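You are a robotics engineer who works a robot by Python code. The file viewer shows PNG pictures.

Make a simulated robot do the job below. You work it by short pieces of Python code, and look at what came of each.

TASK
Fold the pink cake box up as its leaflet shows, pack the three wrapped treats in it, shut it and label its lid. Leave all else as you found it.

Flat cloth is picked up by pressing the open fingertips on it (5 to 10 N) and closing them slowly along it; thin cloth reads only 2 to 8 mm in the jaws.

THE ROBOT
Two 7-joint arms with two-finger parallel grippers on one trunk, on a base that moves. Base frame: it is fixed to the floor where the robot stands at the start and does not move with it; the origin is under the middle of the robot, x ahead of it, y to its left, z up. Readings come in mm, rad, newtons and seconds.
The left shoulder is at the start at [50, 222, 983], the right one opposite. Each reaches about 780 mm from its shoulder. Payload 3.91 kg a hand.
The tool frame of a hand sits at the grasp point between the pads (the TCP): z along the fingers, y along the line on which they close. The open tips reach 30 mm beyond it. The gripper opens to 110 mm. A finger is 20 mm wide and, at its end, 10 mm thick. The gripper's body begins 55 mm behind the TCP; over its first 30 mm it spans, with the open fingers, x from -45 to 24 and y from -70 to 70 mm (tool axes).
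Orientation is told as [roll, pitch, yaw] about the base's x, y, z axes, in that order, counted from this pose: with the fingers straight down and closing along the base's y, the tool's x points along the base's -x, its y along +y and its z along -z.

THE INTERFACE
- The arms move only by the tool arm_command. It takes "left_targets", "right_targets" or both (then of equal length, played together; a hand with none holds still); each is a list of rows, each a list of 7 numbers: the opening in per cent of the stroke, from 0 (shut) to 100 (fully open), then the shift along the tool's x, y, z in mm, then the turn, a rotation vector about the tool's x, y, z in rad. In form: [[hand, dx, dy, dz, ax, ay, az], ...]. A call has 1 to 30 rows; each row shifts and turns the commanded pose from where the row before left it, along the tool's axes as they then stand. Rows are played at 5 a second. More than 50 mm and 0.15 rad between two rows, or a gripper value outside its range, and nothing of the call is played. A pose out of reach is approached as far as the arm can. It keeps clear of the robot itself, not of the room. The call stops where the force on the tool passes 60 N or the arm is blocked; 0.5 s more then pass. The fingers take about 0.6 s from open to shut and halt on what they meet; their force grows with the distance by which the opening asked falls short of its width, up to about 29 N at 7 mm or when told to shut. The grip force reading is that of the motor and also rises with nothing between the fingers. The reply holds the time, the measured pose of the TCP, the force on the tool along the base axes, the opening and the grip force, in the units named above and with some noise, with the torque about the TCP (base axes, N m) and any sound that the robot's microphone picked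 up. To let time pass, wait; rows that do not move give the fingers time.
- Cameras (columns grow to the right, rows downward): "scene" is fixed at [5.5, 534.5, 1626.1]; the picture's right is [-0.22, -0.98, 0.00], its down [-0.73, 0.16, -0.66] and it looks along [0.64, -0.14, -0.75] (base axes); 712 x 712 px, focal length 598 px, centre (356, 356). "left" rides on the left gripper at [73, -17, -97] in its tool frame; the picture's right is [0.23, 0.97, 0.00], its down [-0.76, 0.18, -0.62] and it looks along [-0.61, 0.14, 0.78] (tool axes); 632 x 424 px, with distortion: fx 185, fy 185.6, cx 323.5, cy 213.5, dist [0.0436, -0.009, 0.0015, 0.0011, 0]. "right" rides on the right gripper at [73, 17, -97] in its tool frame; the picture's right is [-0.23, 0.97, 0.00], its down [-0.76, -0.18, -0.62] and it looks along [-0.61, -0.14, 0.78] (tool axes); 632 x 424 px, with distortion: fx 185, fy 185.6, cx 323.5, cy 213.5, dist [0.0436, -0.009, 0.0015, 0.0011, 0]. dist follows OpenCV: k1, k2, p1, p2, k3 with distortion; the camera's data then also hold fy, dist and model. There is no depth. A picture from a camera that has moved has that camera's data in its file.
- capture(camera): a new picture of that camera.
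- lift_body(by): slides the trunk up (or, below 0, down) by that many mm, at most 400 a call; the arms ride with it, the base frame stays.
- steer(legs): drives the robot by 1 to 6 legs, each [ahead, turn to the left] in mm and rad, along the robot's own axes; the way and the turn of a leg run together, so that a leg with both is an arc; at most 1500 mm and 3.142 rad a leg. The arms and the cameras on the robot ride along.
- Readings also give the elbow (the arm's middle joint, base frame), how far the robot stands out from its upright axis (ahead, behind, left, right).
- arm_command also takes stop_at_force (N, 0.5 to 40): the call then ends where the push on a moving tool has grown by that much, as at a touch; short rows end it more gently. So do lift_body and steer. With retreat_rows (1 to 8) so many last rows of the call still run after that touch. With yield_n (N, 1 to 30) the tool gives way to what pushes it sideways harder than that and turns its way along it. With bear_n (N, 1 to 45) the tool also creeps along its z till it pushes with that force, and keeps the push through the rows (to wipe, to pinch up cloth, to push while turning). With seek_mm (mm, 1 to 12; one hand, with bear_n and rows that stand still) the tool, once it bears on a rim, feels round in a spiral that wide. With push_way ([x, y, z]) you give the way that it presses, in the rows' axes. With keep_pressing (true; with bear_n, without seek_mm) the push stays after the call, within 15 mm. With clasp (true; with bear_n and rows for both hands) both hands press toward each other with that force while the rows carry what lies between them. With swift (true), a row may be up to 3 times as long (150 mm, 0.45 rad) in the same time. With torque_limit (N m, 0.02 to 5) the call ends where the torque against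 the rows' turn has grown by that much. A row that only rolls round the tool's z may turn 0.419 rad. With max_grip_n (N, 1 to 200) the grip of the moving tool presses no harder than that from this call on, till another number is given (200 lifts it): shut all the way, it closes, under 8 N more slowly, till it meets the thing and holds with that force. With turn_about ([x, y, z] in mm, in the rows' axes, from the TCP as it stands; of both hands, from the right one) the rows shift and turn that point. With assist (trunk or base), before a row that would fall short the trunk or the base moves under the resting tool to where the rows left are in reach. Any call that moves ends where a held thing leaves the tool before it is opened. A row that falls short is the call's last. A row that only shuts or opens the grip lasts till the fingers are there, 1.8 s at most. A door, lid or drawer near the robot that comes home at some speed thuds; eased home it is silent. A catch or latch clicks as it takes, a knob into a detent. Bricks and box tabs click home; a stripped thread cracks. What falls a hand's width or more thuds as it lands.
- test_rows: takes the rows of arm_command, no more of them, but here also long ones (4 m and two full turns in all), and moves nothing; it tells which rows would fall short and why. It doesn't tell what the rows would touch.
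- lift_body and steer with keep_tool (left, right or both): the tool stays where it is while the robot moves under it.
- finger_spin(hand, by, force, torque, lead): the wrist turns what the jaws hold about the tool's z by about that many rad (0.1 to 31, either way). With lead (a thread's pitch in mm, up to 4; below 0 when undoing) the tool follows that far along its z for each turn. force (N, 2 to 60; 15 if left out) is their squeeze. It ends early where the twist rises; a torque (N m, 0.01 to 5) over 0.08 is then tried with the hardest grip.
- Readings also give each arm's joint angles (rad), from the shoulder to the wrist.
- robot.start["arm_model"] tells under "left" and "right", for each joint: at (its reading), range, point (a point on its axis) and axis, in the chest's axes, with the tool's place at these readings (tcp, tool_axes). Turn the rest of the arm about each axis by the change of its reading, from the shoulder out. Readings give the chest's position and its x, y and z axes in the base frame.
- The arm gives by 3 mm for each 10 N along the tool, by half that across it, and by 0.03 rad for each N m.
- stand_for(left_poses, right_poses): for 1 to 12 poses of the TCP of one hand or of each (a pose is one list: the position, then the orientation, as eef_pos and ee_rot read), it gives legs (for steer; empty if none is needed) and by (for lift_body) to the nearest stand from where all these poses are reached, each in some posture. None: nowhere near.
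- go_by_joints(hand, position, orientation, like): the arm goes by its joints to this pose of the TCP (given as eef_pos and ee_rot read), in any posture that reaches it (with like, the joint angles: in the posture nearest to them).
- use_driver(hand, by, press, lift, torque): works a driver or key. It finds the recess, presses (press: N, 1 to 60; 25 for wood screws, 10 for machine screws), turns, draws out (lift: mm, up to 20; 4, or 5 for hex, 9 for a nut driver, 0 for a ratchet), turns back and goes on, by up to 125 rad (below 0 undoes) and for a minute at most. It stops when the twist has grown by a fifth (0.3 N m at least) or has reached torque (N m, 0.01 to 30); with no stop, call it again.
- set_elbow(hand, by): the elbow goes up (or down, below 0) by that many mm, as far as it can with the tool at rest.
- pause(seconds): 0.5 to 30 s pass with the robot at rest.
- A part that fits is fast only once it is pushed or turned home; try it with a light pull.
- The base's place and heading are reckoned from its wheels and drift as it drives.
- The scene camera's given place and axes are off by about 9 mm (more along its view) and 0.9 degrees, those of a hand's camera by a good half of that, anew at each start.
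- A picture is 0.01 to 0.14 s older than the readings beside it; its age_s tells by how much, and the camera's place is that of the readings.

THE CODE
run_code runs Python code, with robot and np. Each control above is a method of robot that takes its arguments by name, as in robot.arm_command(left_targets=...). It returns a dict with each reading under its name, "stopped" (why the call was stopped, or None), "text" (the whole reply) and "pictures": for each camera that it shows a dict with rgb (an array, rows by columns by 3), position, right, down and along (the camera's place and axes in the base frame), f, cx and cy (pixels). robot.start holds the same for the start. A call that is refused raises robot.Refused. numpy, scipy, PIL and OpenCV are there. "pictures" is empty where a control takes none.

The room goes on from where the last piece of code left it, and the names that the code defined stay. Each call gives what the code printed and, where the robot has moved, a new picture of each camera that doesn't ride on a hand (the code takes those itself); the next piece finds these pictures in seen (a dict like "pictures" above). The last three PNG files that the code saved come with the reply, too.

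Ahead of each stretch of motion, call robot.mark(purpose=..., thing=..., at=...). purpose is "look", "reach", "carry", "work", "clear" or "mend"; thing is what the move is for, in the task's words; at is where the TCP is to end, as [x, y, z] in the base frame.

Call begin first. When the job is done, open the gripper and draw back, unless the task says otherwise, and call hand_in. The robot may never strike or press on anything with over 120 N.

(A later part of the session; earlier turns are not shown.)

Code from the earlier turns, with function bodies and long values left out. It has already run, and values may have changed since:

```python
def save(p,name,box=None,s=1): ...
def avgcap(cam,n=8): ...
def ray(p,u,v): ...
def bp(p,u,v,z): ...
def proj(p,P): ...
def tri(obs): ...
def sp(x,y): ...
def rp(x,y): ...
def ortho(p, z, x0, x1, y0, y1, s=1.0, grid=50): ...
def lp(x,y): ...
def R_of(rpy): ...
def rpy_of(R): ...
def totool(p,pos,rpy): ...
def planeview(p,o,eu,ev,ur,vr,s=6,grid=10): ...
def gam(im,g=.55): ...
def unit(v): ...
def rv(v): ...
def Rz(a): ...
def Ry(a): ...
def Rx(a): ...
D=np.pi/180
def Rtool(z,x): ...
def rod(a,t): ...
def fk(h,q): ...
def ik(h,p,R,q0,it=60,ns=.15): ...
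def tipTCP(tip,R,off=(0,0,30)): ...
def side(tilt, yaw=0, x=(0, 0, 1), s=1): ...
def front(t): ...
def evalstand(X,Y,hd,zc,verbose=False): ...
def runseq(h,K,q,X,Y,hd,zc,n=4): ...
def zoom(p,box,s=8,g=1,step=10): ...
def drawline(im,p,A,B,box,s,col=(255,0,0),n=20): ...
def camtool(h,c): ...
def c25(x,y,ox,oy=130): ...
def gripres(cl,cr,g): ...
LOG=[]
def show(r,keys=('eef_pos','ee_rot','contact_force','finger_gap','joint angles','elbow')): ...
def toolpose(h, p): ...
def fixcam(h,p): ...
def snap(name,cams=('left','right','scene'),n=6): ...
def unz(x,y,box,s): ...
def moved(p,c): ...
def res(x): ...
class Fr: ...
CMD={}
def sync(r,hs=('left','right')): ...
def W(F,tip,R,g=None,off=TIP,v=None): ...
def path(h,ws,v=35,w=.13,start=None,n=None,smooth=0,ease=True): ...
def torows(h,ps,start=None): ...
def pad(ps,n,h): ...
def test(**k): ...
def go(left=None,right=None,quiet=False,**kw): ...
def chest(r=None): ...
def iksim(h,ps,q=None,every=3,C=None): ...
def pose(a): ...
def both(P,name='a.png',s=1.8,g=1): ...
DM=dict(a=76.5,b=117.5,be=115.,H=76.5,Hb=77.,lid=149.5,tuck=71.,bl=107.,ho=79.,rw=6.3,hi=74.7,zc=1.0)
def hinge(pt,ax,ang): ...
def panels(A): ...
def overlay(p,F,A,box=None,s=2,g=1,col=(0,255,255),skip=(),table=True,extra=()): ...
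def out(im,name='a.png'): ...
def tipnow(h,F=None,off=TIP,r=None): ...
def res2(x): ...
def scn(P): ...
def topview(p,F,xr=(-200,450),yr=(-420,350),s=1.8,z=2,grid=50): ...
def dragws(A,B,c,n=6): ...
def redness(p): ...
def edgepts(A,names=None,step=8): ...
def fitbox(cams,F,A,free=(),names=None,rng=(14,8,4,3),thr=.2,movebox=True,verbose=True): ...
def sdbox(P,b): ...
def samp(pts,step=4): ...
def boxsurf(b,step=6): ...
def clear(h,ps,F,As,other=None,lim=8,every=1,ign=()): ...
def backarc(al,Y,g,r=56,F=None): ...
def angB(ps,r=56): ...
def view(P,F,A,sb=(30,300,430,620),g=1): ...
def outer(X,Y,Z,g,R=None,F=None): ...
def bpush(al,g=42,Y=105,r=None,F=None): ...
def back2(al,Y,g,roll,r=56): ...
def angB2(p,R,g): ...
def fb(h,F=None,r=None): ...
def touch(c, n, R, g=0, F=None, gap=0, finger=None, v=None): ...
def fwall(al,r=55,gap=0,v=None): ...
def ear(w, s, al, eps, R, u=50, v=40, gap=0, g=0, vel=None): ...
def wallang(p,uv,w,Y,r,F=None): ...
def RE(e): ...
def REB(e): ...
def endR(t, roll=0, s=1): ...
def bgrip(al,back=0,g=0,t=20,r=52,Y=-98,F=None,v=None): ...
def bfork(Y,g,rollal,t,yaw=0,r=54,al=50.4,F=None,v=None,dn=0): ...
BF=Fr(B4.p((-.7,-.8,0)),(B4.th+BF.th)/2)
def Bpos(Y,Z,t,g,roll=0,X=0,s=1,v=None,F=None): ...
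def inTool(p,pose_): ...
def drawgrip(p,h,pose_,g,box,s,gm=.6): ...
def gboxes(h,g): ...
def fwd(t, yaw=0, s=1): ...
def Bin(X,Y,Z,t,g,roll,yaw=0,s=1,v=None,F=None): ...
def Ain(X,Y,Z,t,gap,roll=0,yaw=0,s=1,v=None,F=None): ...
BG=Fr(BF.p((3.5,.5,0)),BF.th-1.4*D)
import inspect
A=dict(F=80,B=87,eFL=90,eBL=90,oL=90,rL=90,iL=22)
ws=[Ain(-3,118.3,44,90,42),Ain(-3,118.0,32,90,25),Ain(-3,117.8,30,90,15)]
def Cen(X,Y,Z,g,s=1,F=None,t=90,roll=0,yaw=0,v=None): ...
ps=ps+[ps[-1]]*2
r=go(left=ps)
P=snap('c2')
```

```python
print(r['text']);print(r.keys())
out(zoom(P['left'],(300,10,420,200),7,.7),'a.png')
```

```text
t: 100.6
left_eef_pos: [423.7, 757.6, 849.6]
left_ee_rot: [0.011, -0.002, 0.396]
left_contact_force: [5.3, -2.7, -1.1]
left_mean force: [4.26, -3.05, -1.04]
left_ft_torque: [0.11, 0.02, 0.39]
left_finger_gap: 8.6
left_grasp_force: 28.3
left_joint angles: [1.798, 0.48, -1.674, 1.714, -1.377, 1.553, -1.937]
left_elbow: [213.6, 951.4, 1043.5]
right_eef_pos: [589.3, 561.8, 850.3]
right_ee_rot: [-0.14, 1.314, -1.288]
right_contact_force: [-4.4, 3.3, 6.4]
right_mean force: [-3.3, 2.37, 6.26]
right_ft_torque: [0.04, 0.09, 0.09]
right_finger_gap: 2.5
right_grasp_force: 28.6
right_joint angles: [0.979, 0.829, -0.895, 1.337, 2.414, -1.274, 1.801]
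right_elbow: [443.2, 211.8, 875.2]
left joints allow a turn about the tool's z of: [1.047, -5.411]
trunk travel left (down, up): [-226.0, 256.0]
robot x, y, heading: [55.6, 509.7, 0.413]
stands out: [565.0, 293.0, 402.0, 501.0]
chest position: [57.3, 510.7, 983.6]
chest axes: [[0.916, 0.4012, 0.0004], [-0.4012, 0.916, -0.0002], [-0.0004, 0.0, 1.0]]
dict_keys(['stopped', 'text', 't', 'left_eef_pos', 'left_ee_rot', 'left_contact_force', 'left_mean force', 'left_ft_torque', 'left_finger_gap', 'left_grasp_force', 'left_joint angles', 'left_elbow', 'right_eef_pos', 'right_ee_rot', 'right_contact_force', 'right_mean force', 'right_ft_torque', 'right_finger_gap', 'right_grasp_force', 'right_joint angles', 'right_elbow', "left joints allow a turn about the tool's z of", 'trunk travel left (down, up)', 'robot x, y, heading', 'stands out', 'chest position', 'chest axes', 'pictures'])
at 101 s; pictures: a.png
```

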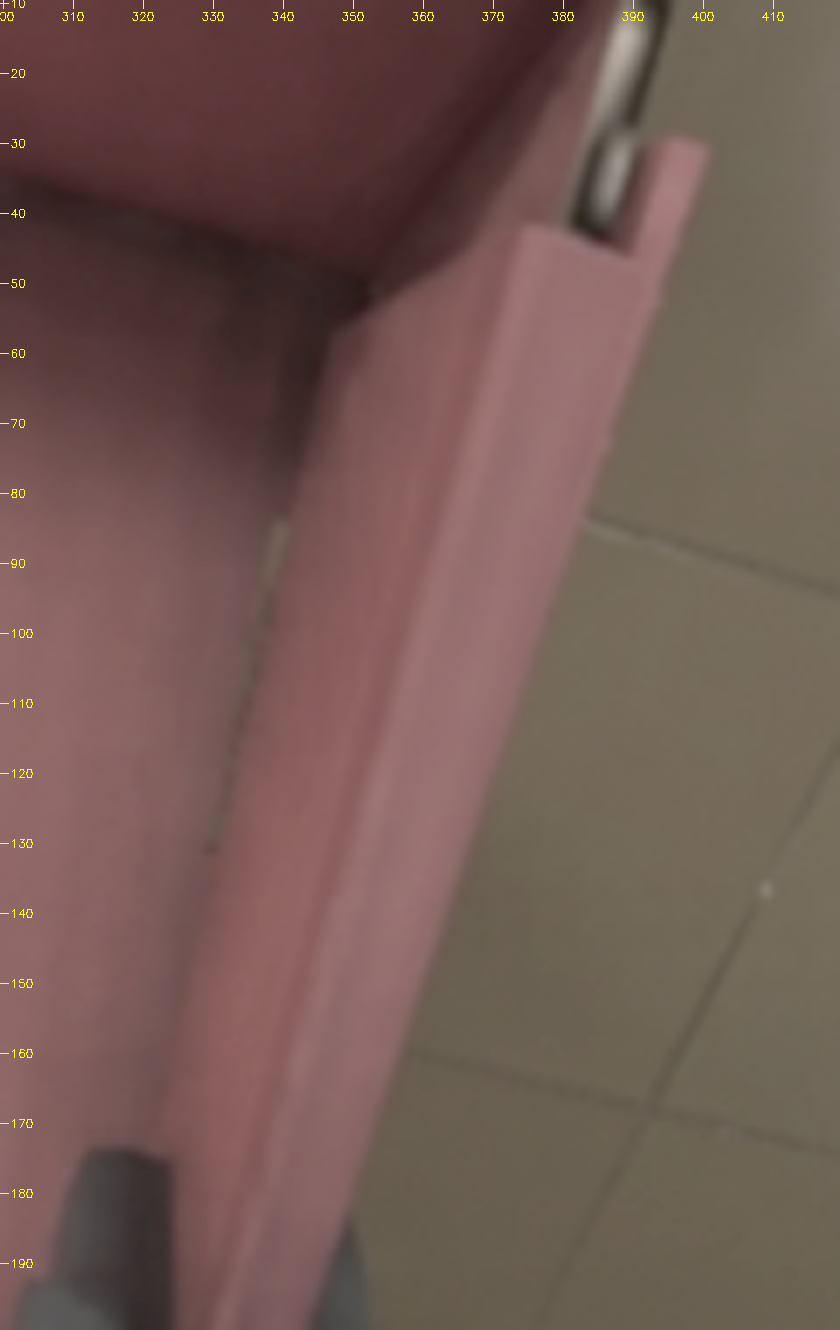

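```python
ps=path('left',[Cen(-2,111.3,22,0,yaw=1.5)],v=5,ease=False)
ps=ps+[ps[-1]]*2
robot.mark(purpose='work',thing='tabs of the left inner wall',at=list(map(float,ps[-1][0])))
r=go(left=ps)
def snd(r): return [l for l in r['text'].split('\n') if 'ound' in l or 'click' in l or 'hear' in l]
print(snd(r))
P=snap('c3');both(P,'a.png',2,1);print(fb('left'),fb('right'));out(zoom(P['left'],(300,10,420,200),7,.7),'b.png')
```

```text
t 101.9 stopped: None
  left eef_pos=[422.4, 758.6, 847.0] ee_rot=[0.004, -0.007, 0.412] contact_force=[-4.3, 3.2, 29.4] finger_gap=8.4 joint angles=[1.785, 0.483, -1.674, 1.714, -1.389, 1.543, -1.923] elbow=[211.1, 950.9, 1039.2]
  right eef_pos=[588.8, 561.9, 850.4] ee_rot=[-0.124, 1.304, -1.277] contact_force=[-1.4, 4.9, 6.5] finger_gap=2.5 joint angles=[0.984, 0.829, -0.901, 1.335, 2.405, -1.271, 1.806] elbow=[444.9, 213.4, 877.2]
   left joints allow a turn about the tool's z of [1.047, -5.236]
   robot x, y, heading [55.6, 509.7, 0.413]
   stands out [564.0, 293.0, 403.0, 501.0]
   chest position [54.6, 509.5, 984.1]
   left measured-commanded [-1.6  3.  13.6] 0.008
[]
(array([-2.7,  4.6, 29.4]), array([-0.  ,  0.12,  0.09])) (array([0.7, 5.1, 6.5]), array([-0.3 ,  0.03,  0.  ]))
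at 102 s; pictures: scene, a.png, b.png
```

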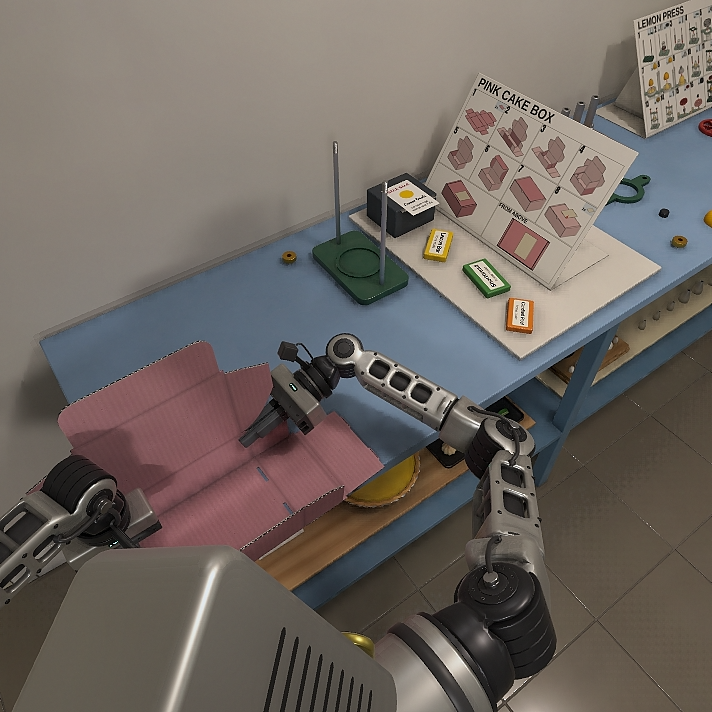

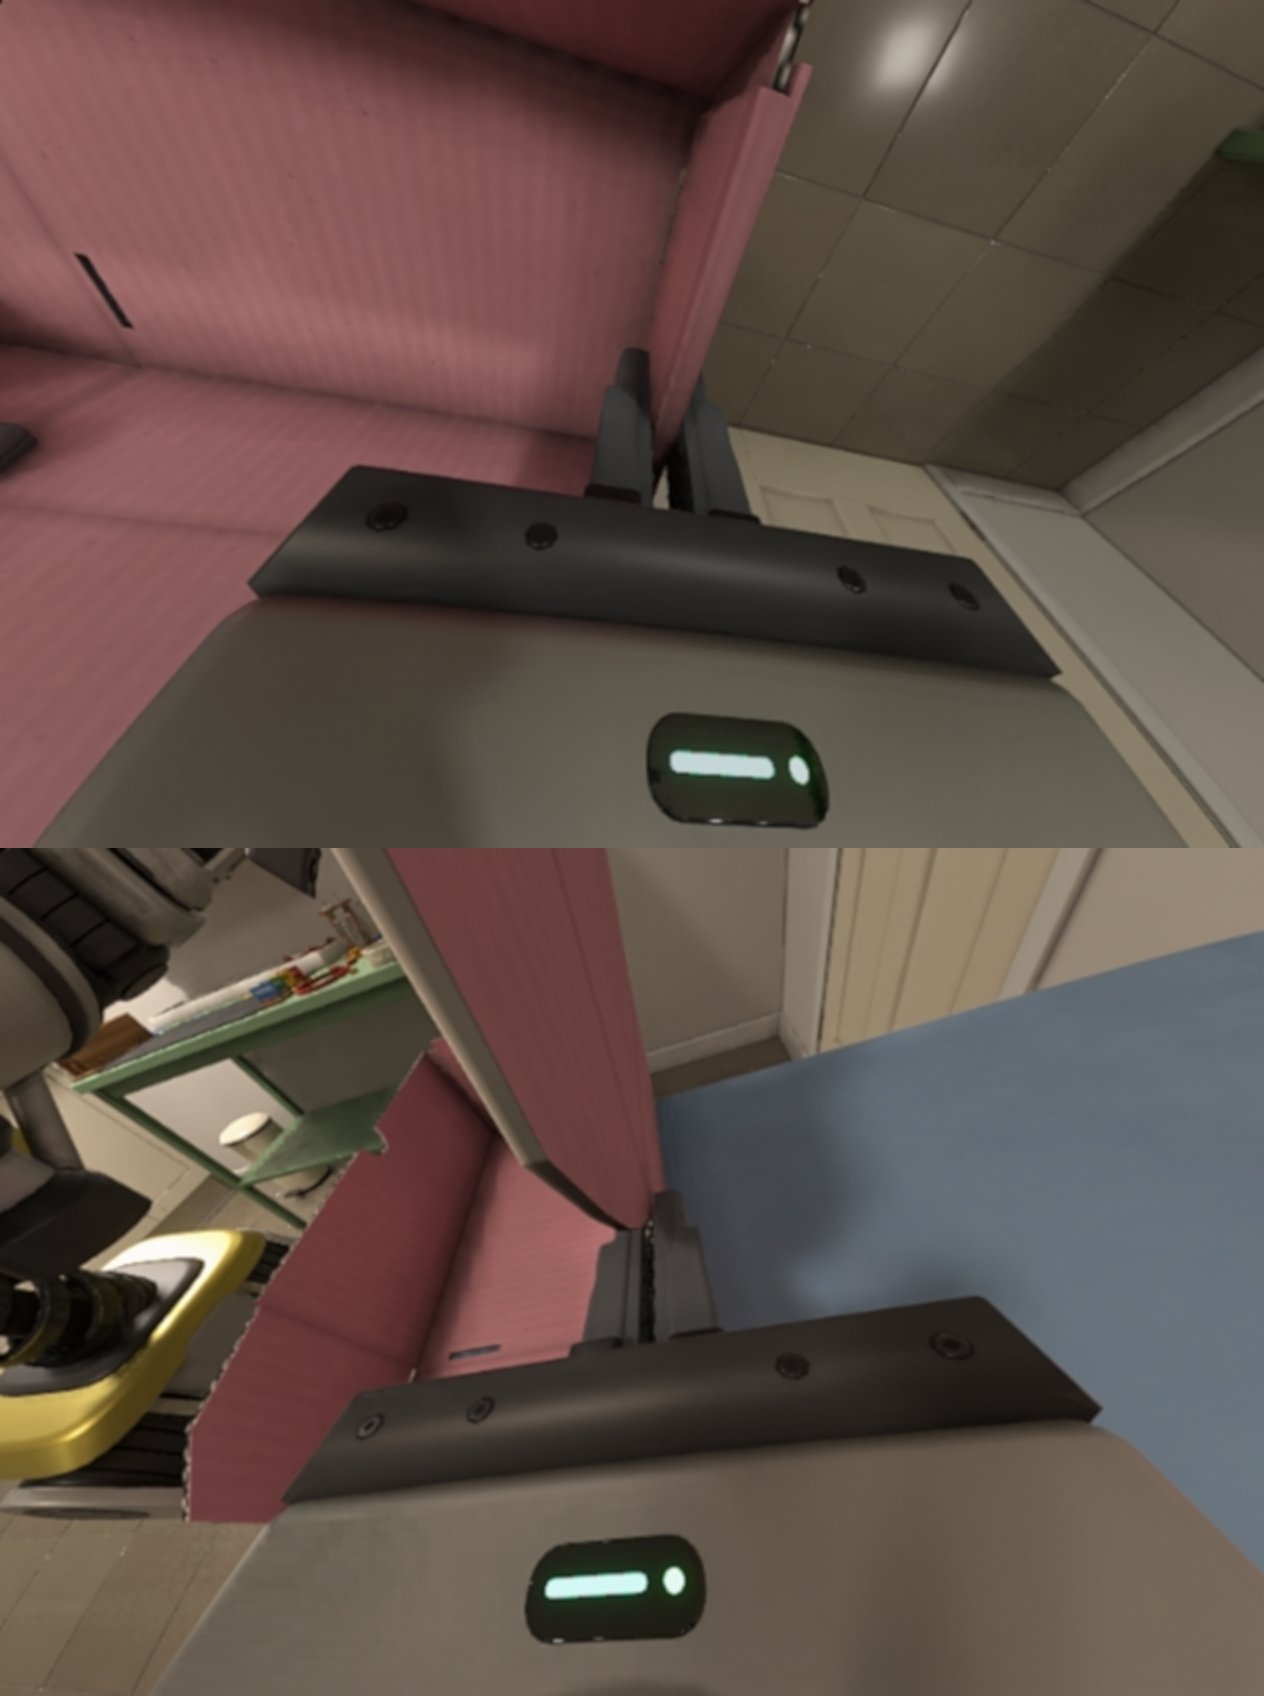

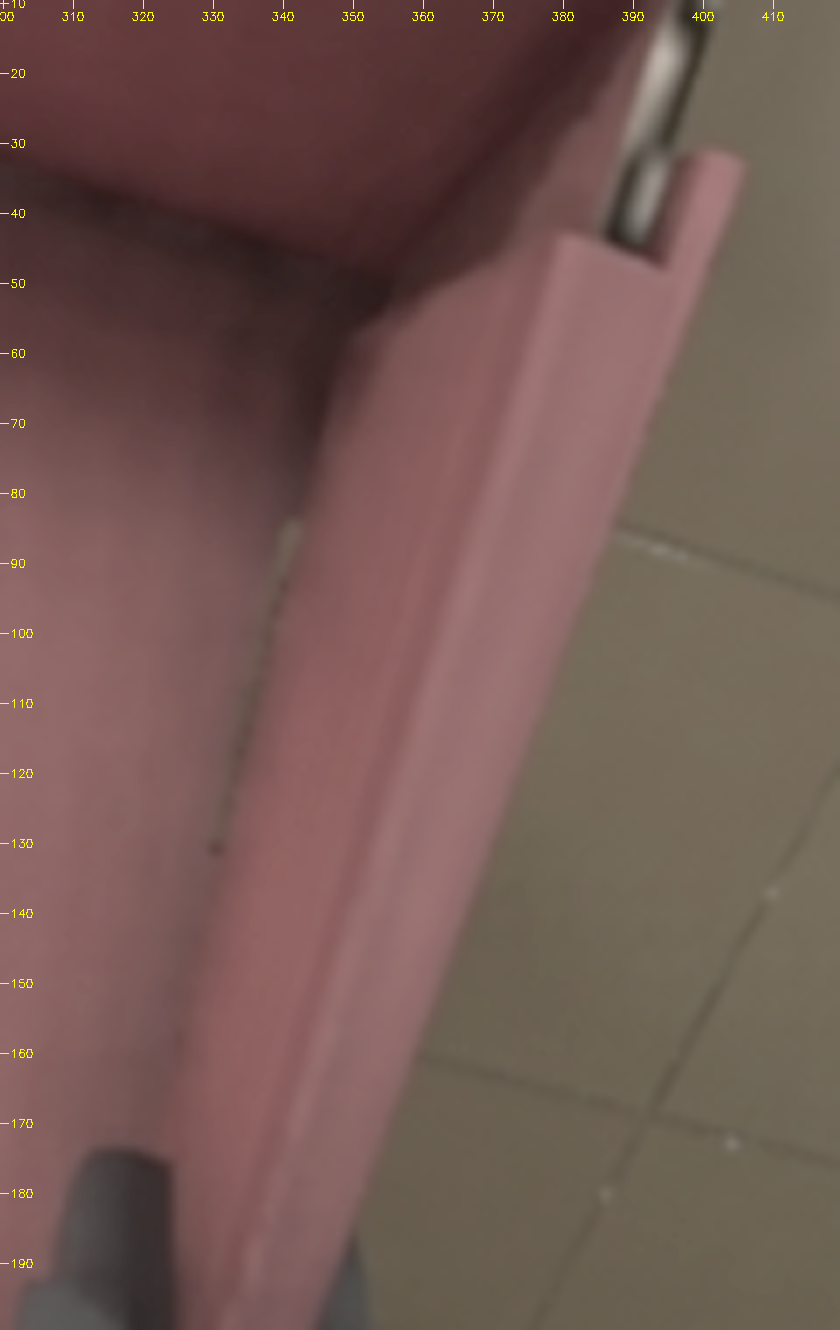

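```python
from scipy.optimize import least_squares
p=P['left']
out(zoom(p,(360,15,420,75),18,.7),'a.png')
# fit box pose (6 dof) to a few clear points
out(zoom(p,(20,100,100,200),9,.7),'b.png')
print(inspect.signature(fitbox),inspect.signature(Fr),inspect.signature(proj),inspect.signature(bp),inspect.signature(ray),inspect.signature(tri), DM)
print(BF.p((0,0,0)),BG.p((0,0,0)),BF.R,BG.R)
```

```text
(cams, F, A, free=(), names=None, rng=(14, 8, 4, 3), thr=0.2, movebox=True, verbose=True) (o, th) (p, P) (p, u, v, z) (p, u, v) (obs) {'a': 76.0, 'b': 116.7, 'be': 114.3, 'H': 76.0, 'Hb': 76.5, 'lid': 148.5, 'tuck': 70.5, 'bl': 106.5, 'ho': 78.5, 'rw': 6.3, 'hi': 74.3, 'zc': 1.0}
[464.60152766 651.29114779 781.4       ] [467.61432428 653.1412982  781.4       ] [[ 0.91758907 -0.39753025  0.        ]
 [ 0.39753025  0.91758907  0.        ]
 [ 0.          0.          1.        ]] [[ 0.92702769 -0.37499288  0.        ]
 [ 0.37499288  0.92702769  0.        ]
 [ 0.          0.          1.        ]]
at 102 s; pictures: a.png, b.png
```

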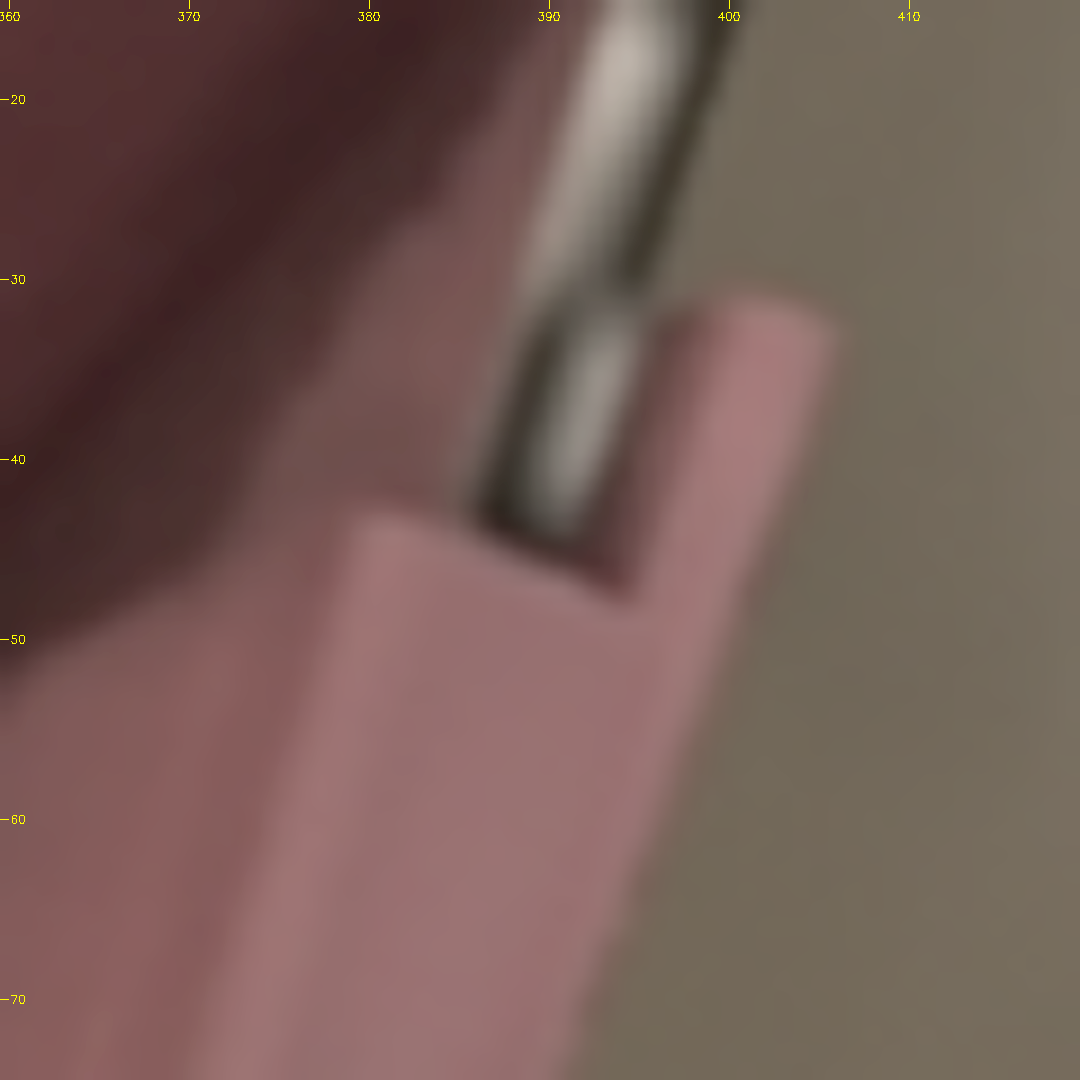

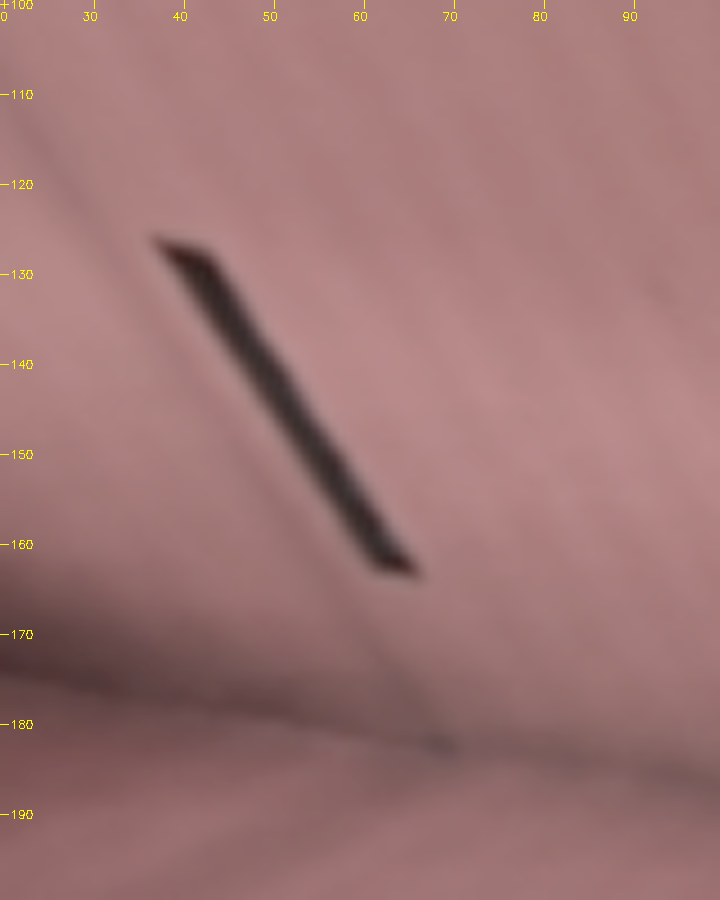

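```python
class F6:
    def __init__(s,o,R): s.o=np.array(o,float);s.R=R
    def p(s,x): return np.array(x,float)@s.R.T+s.o
    def inv(s,x): return (np.array(x,float)-s.o)@s.R
def fit6(obs,F,w=(.05,.05,.3,.3,.3,.05)):
    def mk(x): return F6(F.p(x[:3]),F.R@rv(x[3:]*D))
    def res(x):
        G=mk(x);return np.concatenate([np.ravel(proj(c,G.p(np.array([X])))[0]-np.array(uv)) for c,X,uv in obs]+[x*np.array(w)])
    s=least_squares(res,np.zeros(6));print(np.round(s.x,2),np.round(s.fun[:-6],1));return mk(s.x)
def hit(c,uv,F,ax,val):
    o=np.array(c['position']);d=ray(c,*uv);d=d[1] if isinstance(d,tuple) else d
    o2=F.inv(o);d2=np.array(d)@F.R;return o2+d2*(val-o2[ax])/d2[ax]
obs=[(p,(25,-109.3,2.3),(43,127.5)),(p,(25,-113.5,2.3),(36.5,125.5)),(p,(55.5,-109.3,2.3),(66.5,163.5)),(p,(55.5,-113.5,2.3),(61,163)),(p,(75,-116,2.3),(69.5,183)),(p,(-55.5,109.3,2.3),(340,83.5)),(p,(-25,109.3,2.3),(329.5,131)),(p,(-74.9,113,2.3),(356,49))]
G=fit6(obs,BF)
print('cam',G.inv(p['position']),'tip',tipnow('left',G))
for n,uv in dict(ow_out=(406.5,32.5),ow_in=(399,31),r_in=(379,42.5),r_in2=(382,43),r_out=(394.7,48),ear_in=(386,44),inb=(350,57)).items():
    print(n,[np.round(hit(p,uv,G,2,z),1) for z in((78,80,82,84) if n!='inb' else (2.3,5))])
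print(np.round(hit(p,(379,42.5),G,0,-73),1),np.round(hit(p,(394.7,48),G,0,-73),1),np.round(hit(p,(406.5,32.5),G,0,-77),1))
```

```text
[-1.67  0.72 -2.73  1.42 -1.03  0.53] [ 0.1  0.1  0.3  0.8 -0.5  0.4 -0.7 -0.2  0.4 -1.2  0.8  0.9  0.5 -0.1 -0.8 -0.7]
cam [-61.84337329  97.95383802 160.1066295 ] tip [  7.53957619 115.4963349   35.36092387]
ow_out [array([-75.4, 120.2,  78. ]), array([-75.1, 119.7,  80. ]), array([-74.7, 119.1,  82. ]), array([-74.4, 118.6,  84. ])]
ow_in [array([-75.2, 117.8,  78. ]), array([-74.9, 117.3,  80. ]), array([-74.6, 116.8,  82. ]), array([-74.2, 116.3,  84. ])]
r_in [array([-71.5, 112.8,  78. ]), array([-71.3, 112.4,  80. ]), array([-71.1, 112.1,  82. ]), array([-70.8, 111.7,  84. ])]
r_in2 [array([-71.6, 113.8,  78. ]), array([-71.4, 113.4,  80. ]), array([-71.2, 113. ,  82. ]), array([-70.9, 112.6,  84. ])]
r_out [array([-71.4, 118.3,  78. ]), array([-71.2, 117.8,  80. ]), array([-70.9, 117.3,  82. ]), array([-70.7, 116.8,  84. ])]
ear_in [array([-71.7, 115.1,  78. ]), array([-71.4, 114.7,  80. ]), array([-71.2, 114.3,  82. ]), array([-71. , 113.9,  84. ])]
inb [array([-70.3, 111.1,   2.3]), array([-70.2, 110.9,   5. ])]
[-73.  115.   65.6] [-73.  121.7  64.2] [-77.  122.8  68.3]
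at 102 s; pictures: none, as the robot has not moved
```

```python
B5=Fr(BF.p((-1.5,1.5,0)),np.arctan2(BF.R[1,0],BF.R[0,0])+.3*D)
print(tipnow('left',B5), B5.R[:,0], rpy_of(R_of(LOG[-1]['left_ee_rot'])))
def Pr(X,Y,Z,t,g,F=None,v=None): return W(F or B5,(X,Y,Z),front(t),g,(0,0,30),v)
ws=[Pr(8,114.2,25,2,8.2,v=4),Pr(12,114.2,23,30,8.2),Pr(12,114.2,8,30,7,v=5)]
ps=path('left',ws,v=12,w=.1);print(len(ps))
print(test(left=ps))
A=dict(F=83,B=87,eFL=90,eBL=90,oL=90,rL=90,iL=90)
clear('left',ps,B5,A,other=[CMD['right']],lim=8,every=2,ign=('iL','oL','eFL','eBL'))
```

```text
[  6.24057121 113.83136473  35.60097499] [0.91549504 0.40232926 0.        ] [ 0.004 -0.007  0.412]
11
test: every row is in reach
None
0 [  7. 112.  23.] {'f+:rL': -4.3, 'f-:rL': -0.7}
2 [  9. 114.  25.] {'f+:rL': 1.0, 'f-:rL': -0.3}
4 [ 10. 114.  24.] {'f+:rL': 1.0, 'f-:rL': -0.3}
6 [ 12. 114.  23.] {'f+:rL': 1.0, 'f-:rL': -0.3, 'rail:rL': 5.4}
8 [ 12. 114.  15.] {'f+:rL': 0.7, 'f-:base': 7.8, 'f-:rL': -0.6, 'rail:rL': -3.2}
10 [ 12. 114.   8.] {'f+:base': 1.5, 'f+:rL': 0.3, 'f-:base': 1.0, 'f-:table': 3.0, 'f-:rL': -0.9, 'rail:rL': -8.2, 'body:rL': 2.3}
at 102 s; pictures: scene
```

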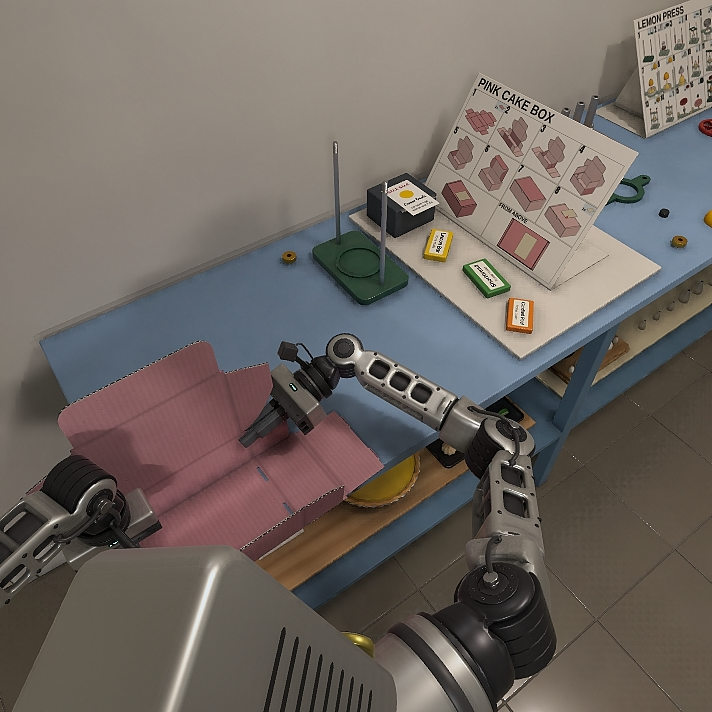

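```python
ws=[Pr(7.5,113.2,25,1,8.2,v=3),Pr(20,114.0,23,30,8.2),Pr(20,114.0,7,30,8.2,v=5)]
ps=path('left',ws,v=12,w=.1);ps+= [ps[-1]]*2
robot.mark(purpose='work',thing='tabs of the left inner wall',at=list(map(float,ps[-1][0])))
r=go(left=ps);print(r['text'][-300:]);print(snd(r))
P=snap('c4');both(P,'a.png',2,1);print(fb('left'),fb('right'),tipnow('left',B5))
```

```text
t 104.6 stopped: None
  left eef_pos=[420.4, 759.1, 823.1] ee_rot=[0.001, -0.507, 0.414] contact_force=[-1.6, 2.4, 23.9] finger_gap=10.7 joint angles=[1.815, 0.56, -1.812, 2.115, -1.963, 1.372, -1.52] elbow=[192.7, 965.8, 1042.5]
  right eef_pos=[589.6, 562.1, 850.4] ee_rot=[-0.126, 1.305, -1.287] contact_force=[-0.8, 5.6, 6.0] finger_gap=2.5 joint angles=[0.979, 0.831, -0.899, 1.34, 2.405, -1.262, 1.806] elbow=[447.2, 207.9, 875.6]
   left joints allow a turn about the tool's z of [1.571, -4.887]
   robot x, y, heading [55.6, 509.6, 0.412]
   stands out [564.0, 293.0, 428.0, 502.0]
   chest position [56.9, 509.4, 986.0]
   left measured-commanded [-0.9  0.7  8.7] 0.017
 a turn about the tool's z of: [1.571, -4.887]
trunk travel left (down, up): [-226.0, 256.0]
robot x, y, heading: [55.6, 509.6, 0.412]
stands out: [564.0, 293.0, 428.0, 502.0]
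chest position: [56.9, 509.4, 986.0]
chest axes: [[0.916, 0.4011, 0.002], [-0.4011, 0.916, -0.0005], [-0.002, -0.0003, 1.0]]
[]
(array([-0.5,  2.8, 23.9]), array([-0.1 ,  1.02, -0.11])) (array([1.5, 5.5, 6. ]), array([-0.27,  0.07, -0.23])) [ 18.96720154 115.00333431  15.47385982]
at 105 s; pictures: scene, a.png
```

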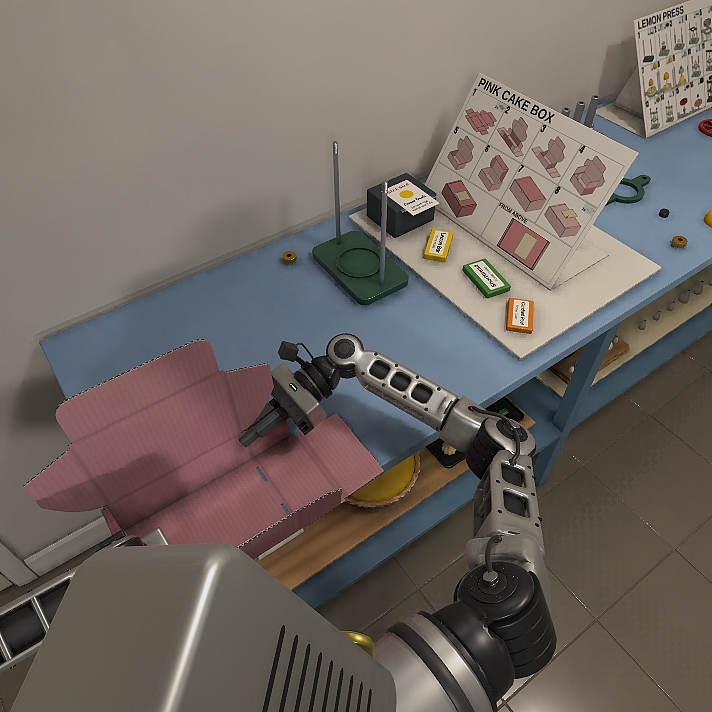

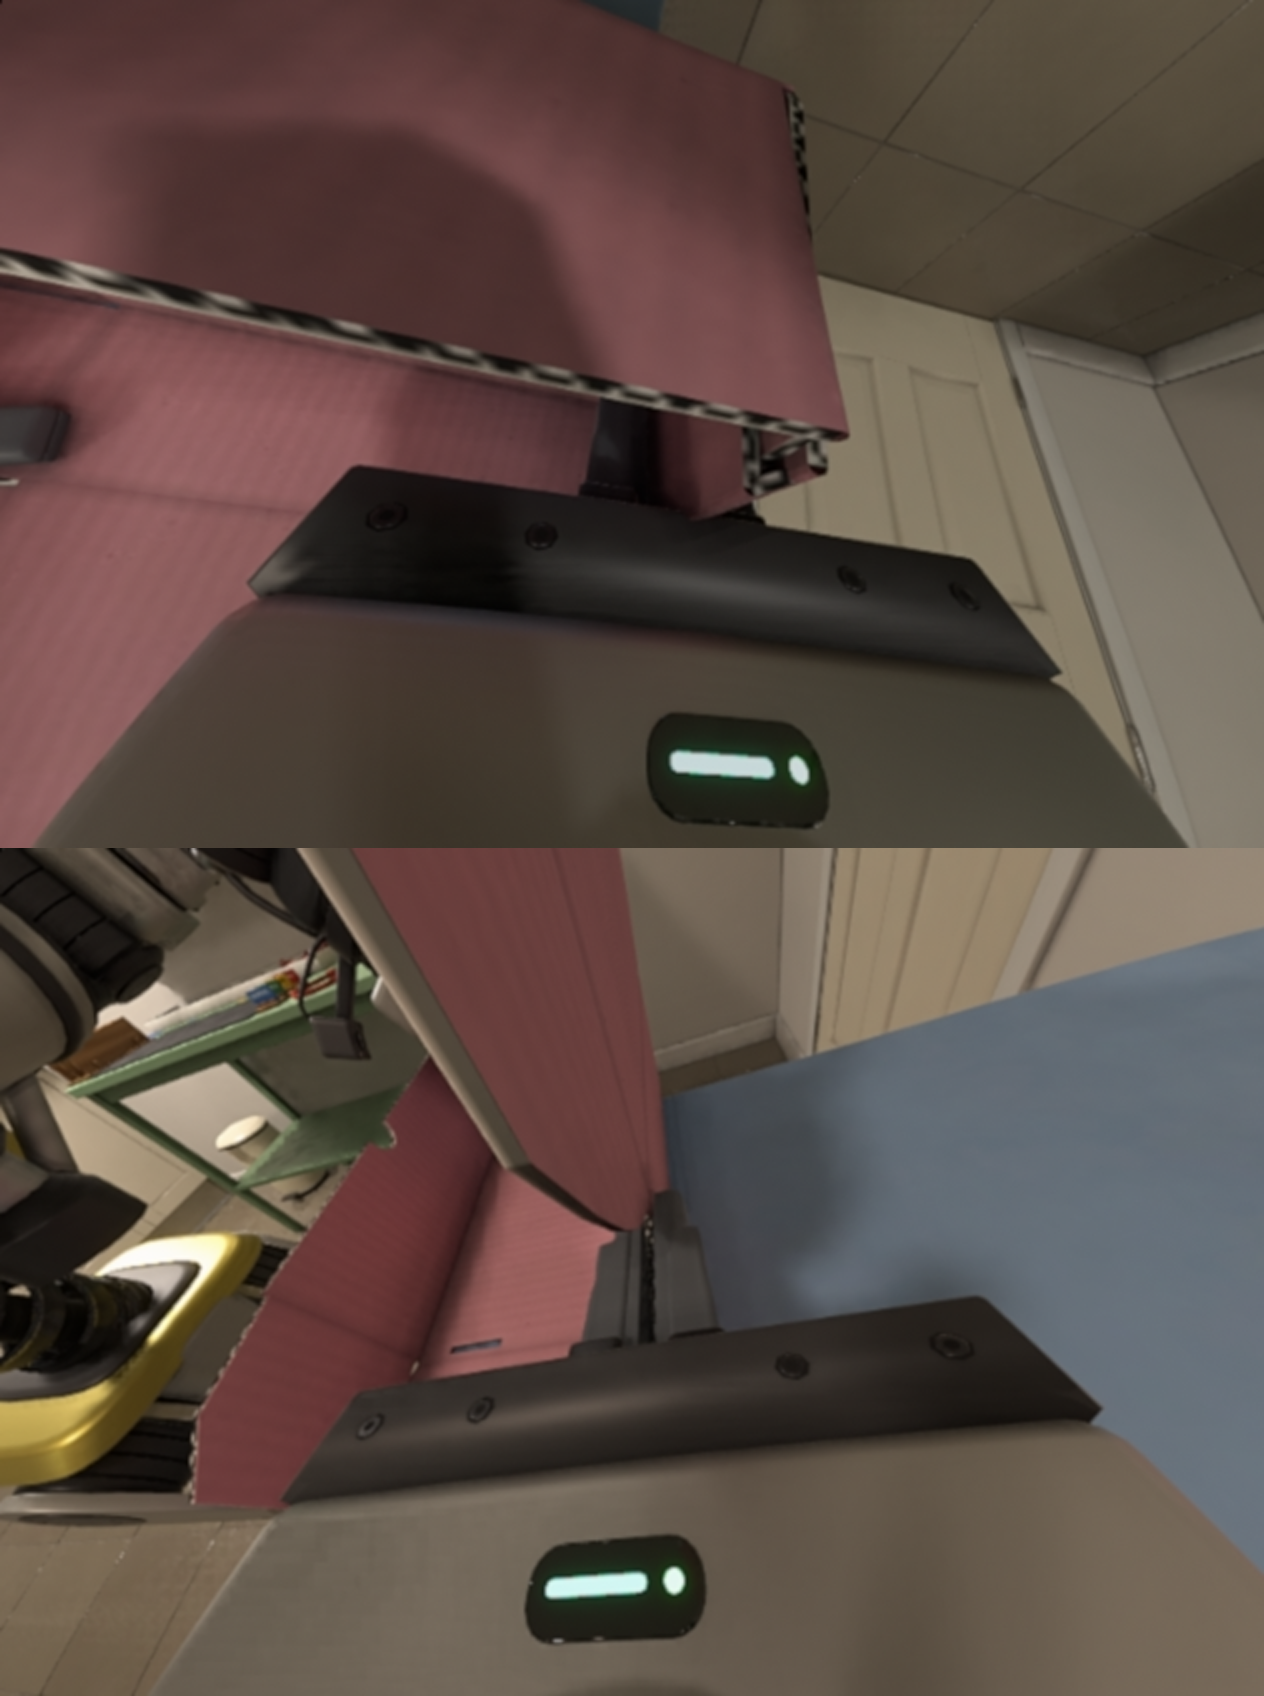

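```python
p=P['left']
out(zoom(p,(335,195,435,275),13,.7),'a.png')
print(r['left_grasp_force'],B5.inv(p['position']))
for n,uv in dict(a=(375,248),b=(408,236),c=(398,226)).items(): print(n,hit(p,uv,B5,0,-73))
```

```text
5.1 [-103.10799493   96.47626041   90.86017245]
a [-73.         111.00775221  82.58421747]
b [-73.         117.55251185  79.28800114]
c [-73.         115.64203865  77.65550926]
at 105 s; pictures: a.png
```

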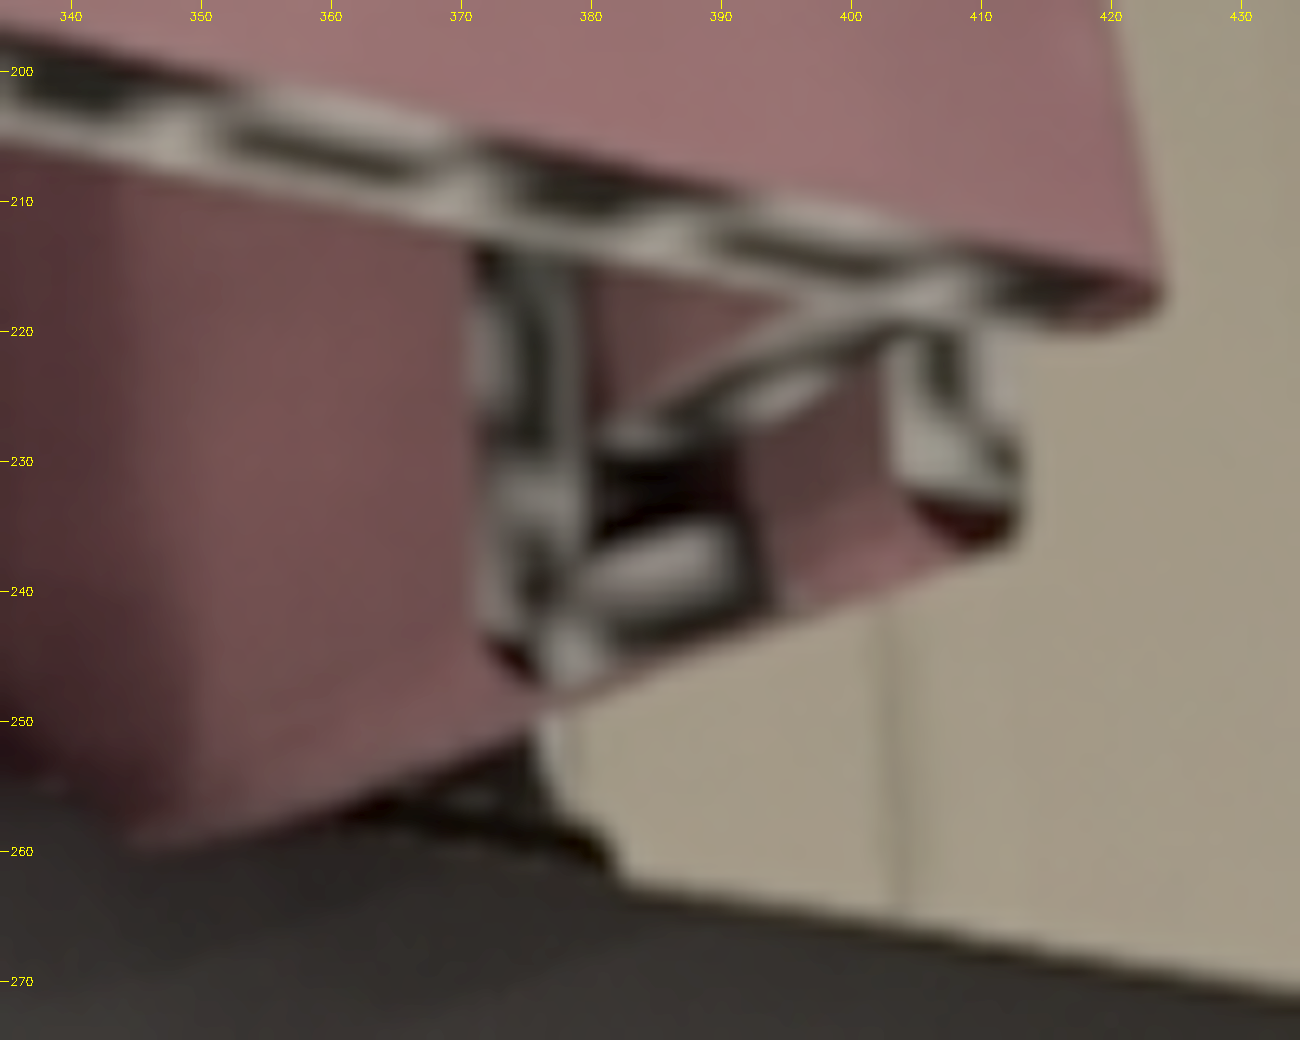

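```python
p0,R0,_=CMD['left']
robot.mark(purpose='work',thing='tabs of the left inner wall',at=list(map(float,p0)))
r=go(left=[(p0,R0,4.0)]*4);print(r['text'][-200:]);print(snd(r),r['left_grasp_force'])
P=snap('c5');p=P['left'];out(zoom(p,(335,195,435,275),13,.7),'a.png');print(fb('left'),fb('right'),tipnow('left',B5))
```

```text
t 106.6 stopped: None
  left eef_pos=[420.5, 759.0, 822.7] ee_rot=[-0.005, -0.506, 0.411] contact_force=[-1.4, 0.5, 23.1] finger_gap=9.6 joint angles=[1.813, 0.565, -1.812, 2.117, -1.965, 1.365, -1.525] elbow=[189.8, 968.7, 1045.3]
  right eef_pos=[589.6, 561.7, 850.4] ee_rot=[-0.13, 1.306, -1.289] contact_force=[-0.8, 4.9, 5.3] finger_gap=2.5 joint angles=[0.979, 0.831, -0.899, 1.34, 2.405, -1.262, 1.808] elbow=[444.8, 206.7, 878.3]
   left joints allow a turn about the tool's z of [1.571, -4.887]
   robot x, y, heading [55.6, 509.6, 0.412]
   stands out [564.0, 293.0, 429.0, 502.0]
   chest position [56.9, 509.4, 985.8]
   left measured-commanded [-0.8  0.6  8.3] 0.019
y, heading: [55.6, 509.6, 0.412]
stands out: [564.0, 293.0, 429.0, 502.0]
chest position: [56.9, 509.4, 985.8]
chest axes: [[0.916, 0.4011, 0.0019], [-0.4011, 0.916, -0.0004], [-0.0019, -0.0004, 1.0]]
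[] 17.9
(array([-1.1,  1. , 23.1]), array([-0.3 ,  0.9 , -0.34])) (array([1.2, 4.8, 5.3]), array([-0.21,  0.07, -0.24])) [ 18.99158144 114.64793399  15.05962112]
at 107 s; pictures: scene, a.png
```

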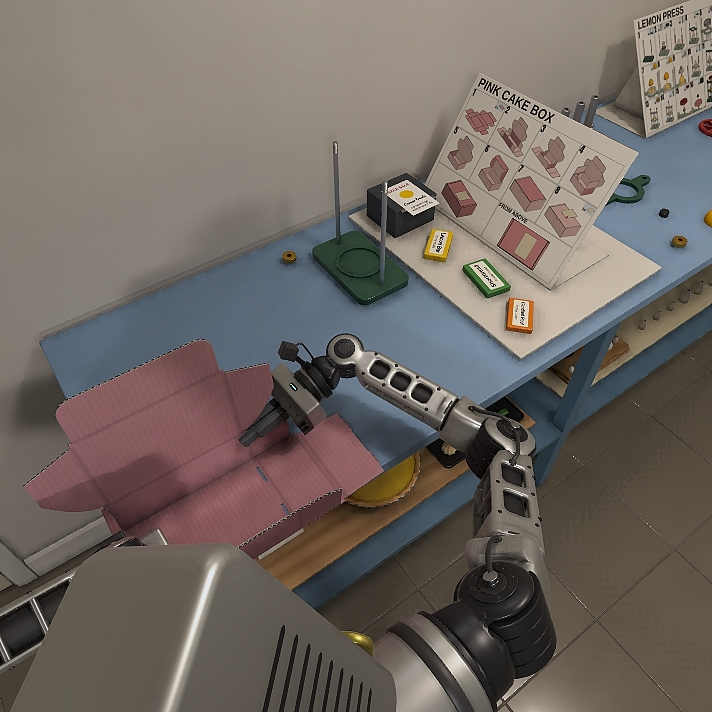

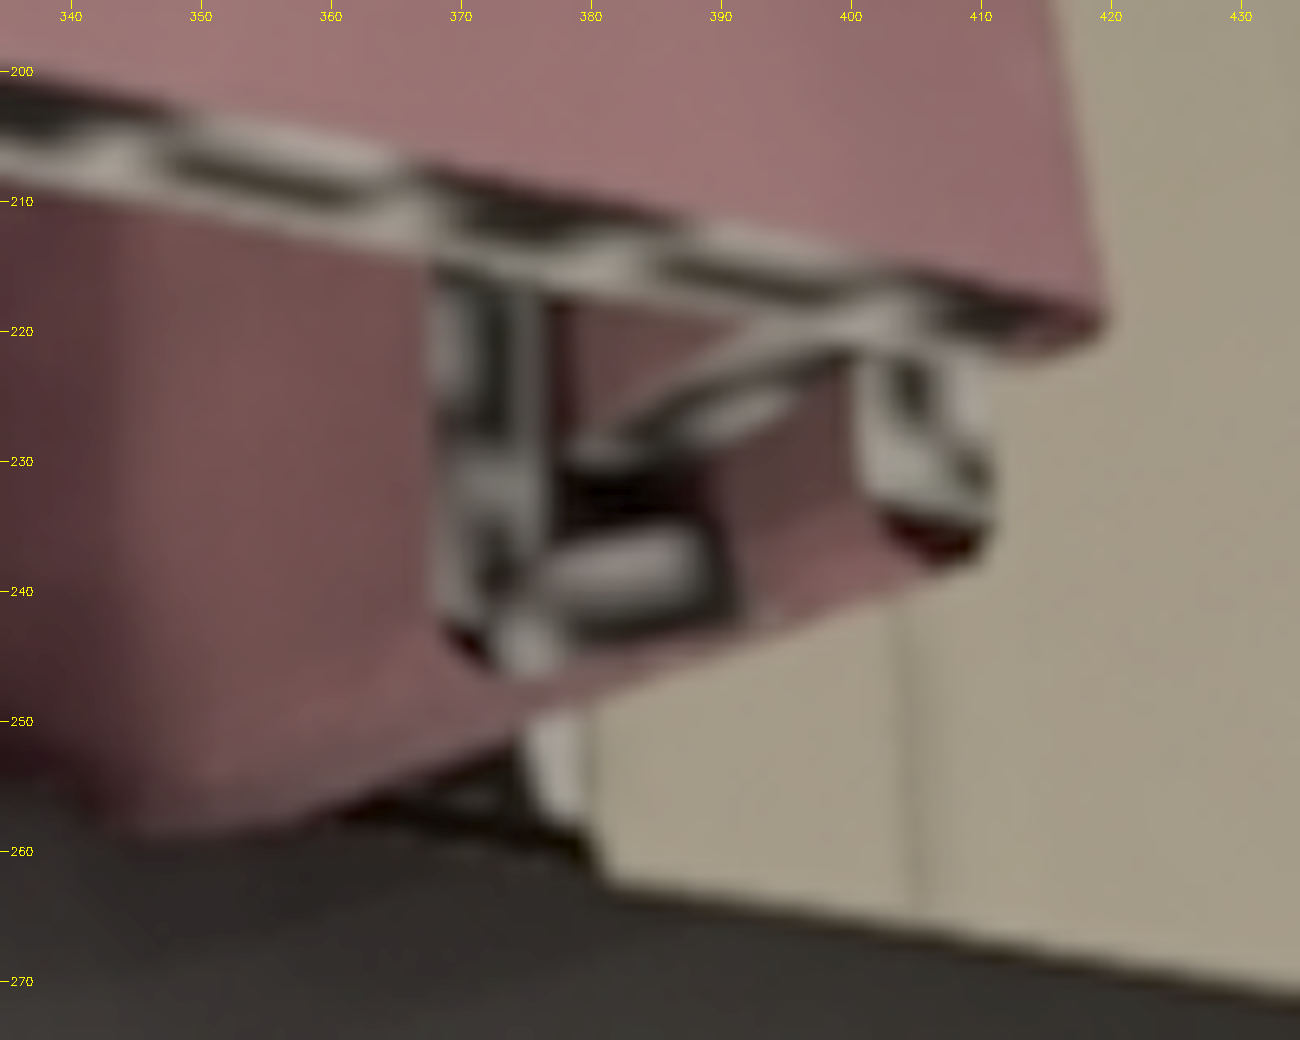

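```python
p0,R0,_=CMD['left']
robot.mark(purpose='work',thing='tabs of the left inner wall',at=list(map(float,p0)))
r=go(left=[(p0,R0,0.),(p0+[0,0,-2],R0,0.),(p0+[0,0,-4],R0,0.),(p0+[0,0,-6],R0,0.),(p0+[0,0,-6],R0,0.),(p0+[0,0,-6],R0,0.)]);print(r['text'][-200:]);print(snd(r),r['left_grasp_force'])
P=snap('c6');p=P['left'];out(zoom(p,(335,195,435,275),13,.7),'a.png');print(fb('left'),fb('right'),tipnow('left',B5))
```

```text
t 108.0 stopped: None
  left eef_pos=[420.5, 758.8, 822.7] ee_rot=[-0.004, -0.506, 0.406] contact_force=[-3.1, 2.7, 34.2] finger_gap=9.3 joint angles=[1.812, 0.565, -1.812, 2.115, -1.965, 1.363, -1.531] elbow=[189.8, 968.7, 1045.3]
  right eef_pos=[589.6, 561.5, 850.5] ee_rot=[-0.126, 1.306, -1.291] contact_force=[0.3, 4.5, 4.6] finger_gap=2.5 joint angles=[0.979, 0.831, -0.899, 1.34, 2.405, -1.262, 1.806] elbow=[444.4, 210.3, 877.4]
   left joints allow a turn about the tool's z of [1.745, -5.061]
   robot x, y, heading [55.6, 509.6, 0.412]
   stands out [564.0, 293.0, 429.0, 502.0]
   chest position [56.5, 509.1, 985.9]
   left measured-commanded [-0.8  0.4 14.3] 0.021
, heading: [55.6, 509.6, 0.412]
stands out: [564.0, 293.0, 429.0, 502.0]
chest position: [56.5, 509.1, 985.9]
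chest axes: [[0.916, 0.4011, 0.0026], [-0.4011, 0.9161, -0.0003], [-0.0025, -0.0008, 1.0]]
[] 28.7
(array([-1.8,  3.7, 34.2]), array([-0.18,  1.11, -0.45])) (array([2.1, 4. , 4.6]), array([-0.21,  0.06, -0.23])) [ 18.91026862 114.4221371   15.05950304]
at 108 s; pictures: scene, a.png
```

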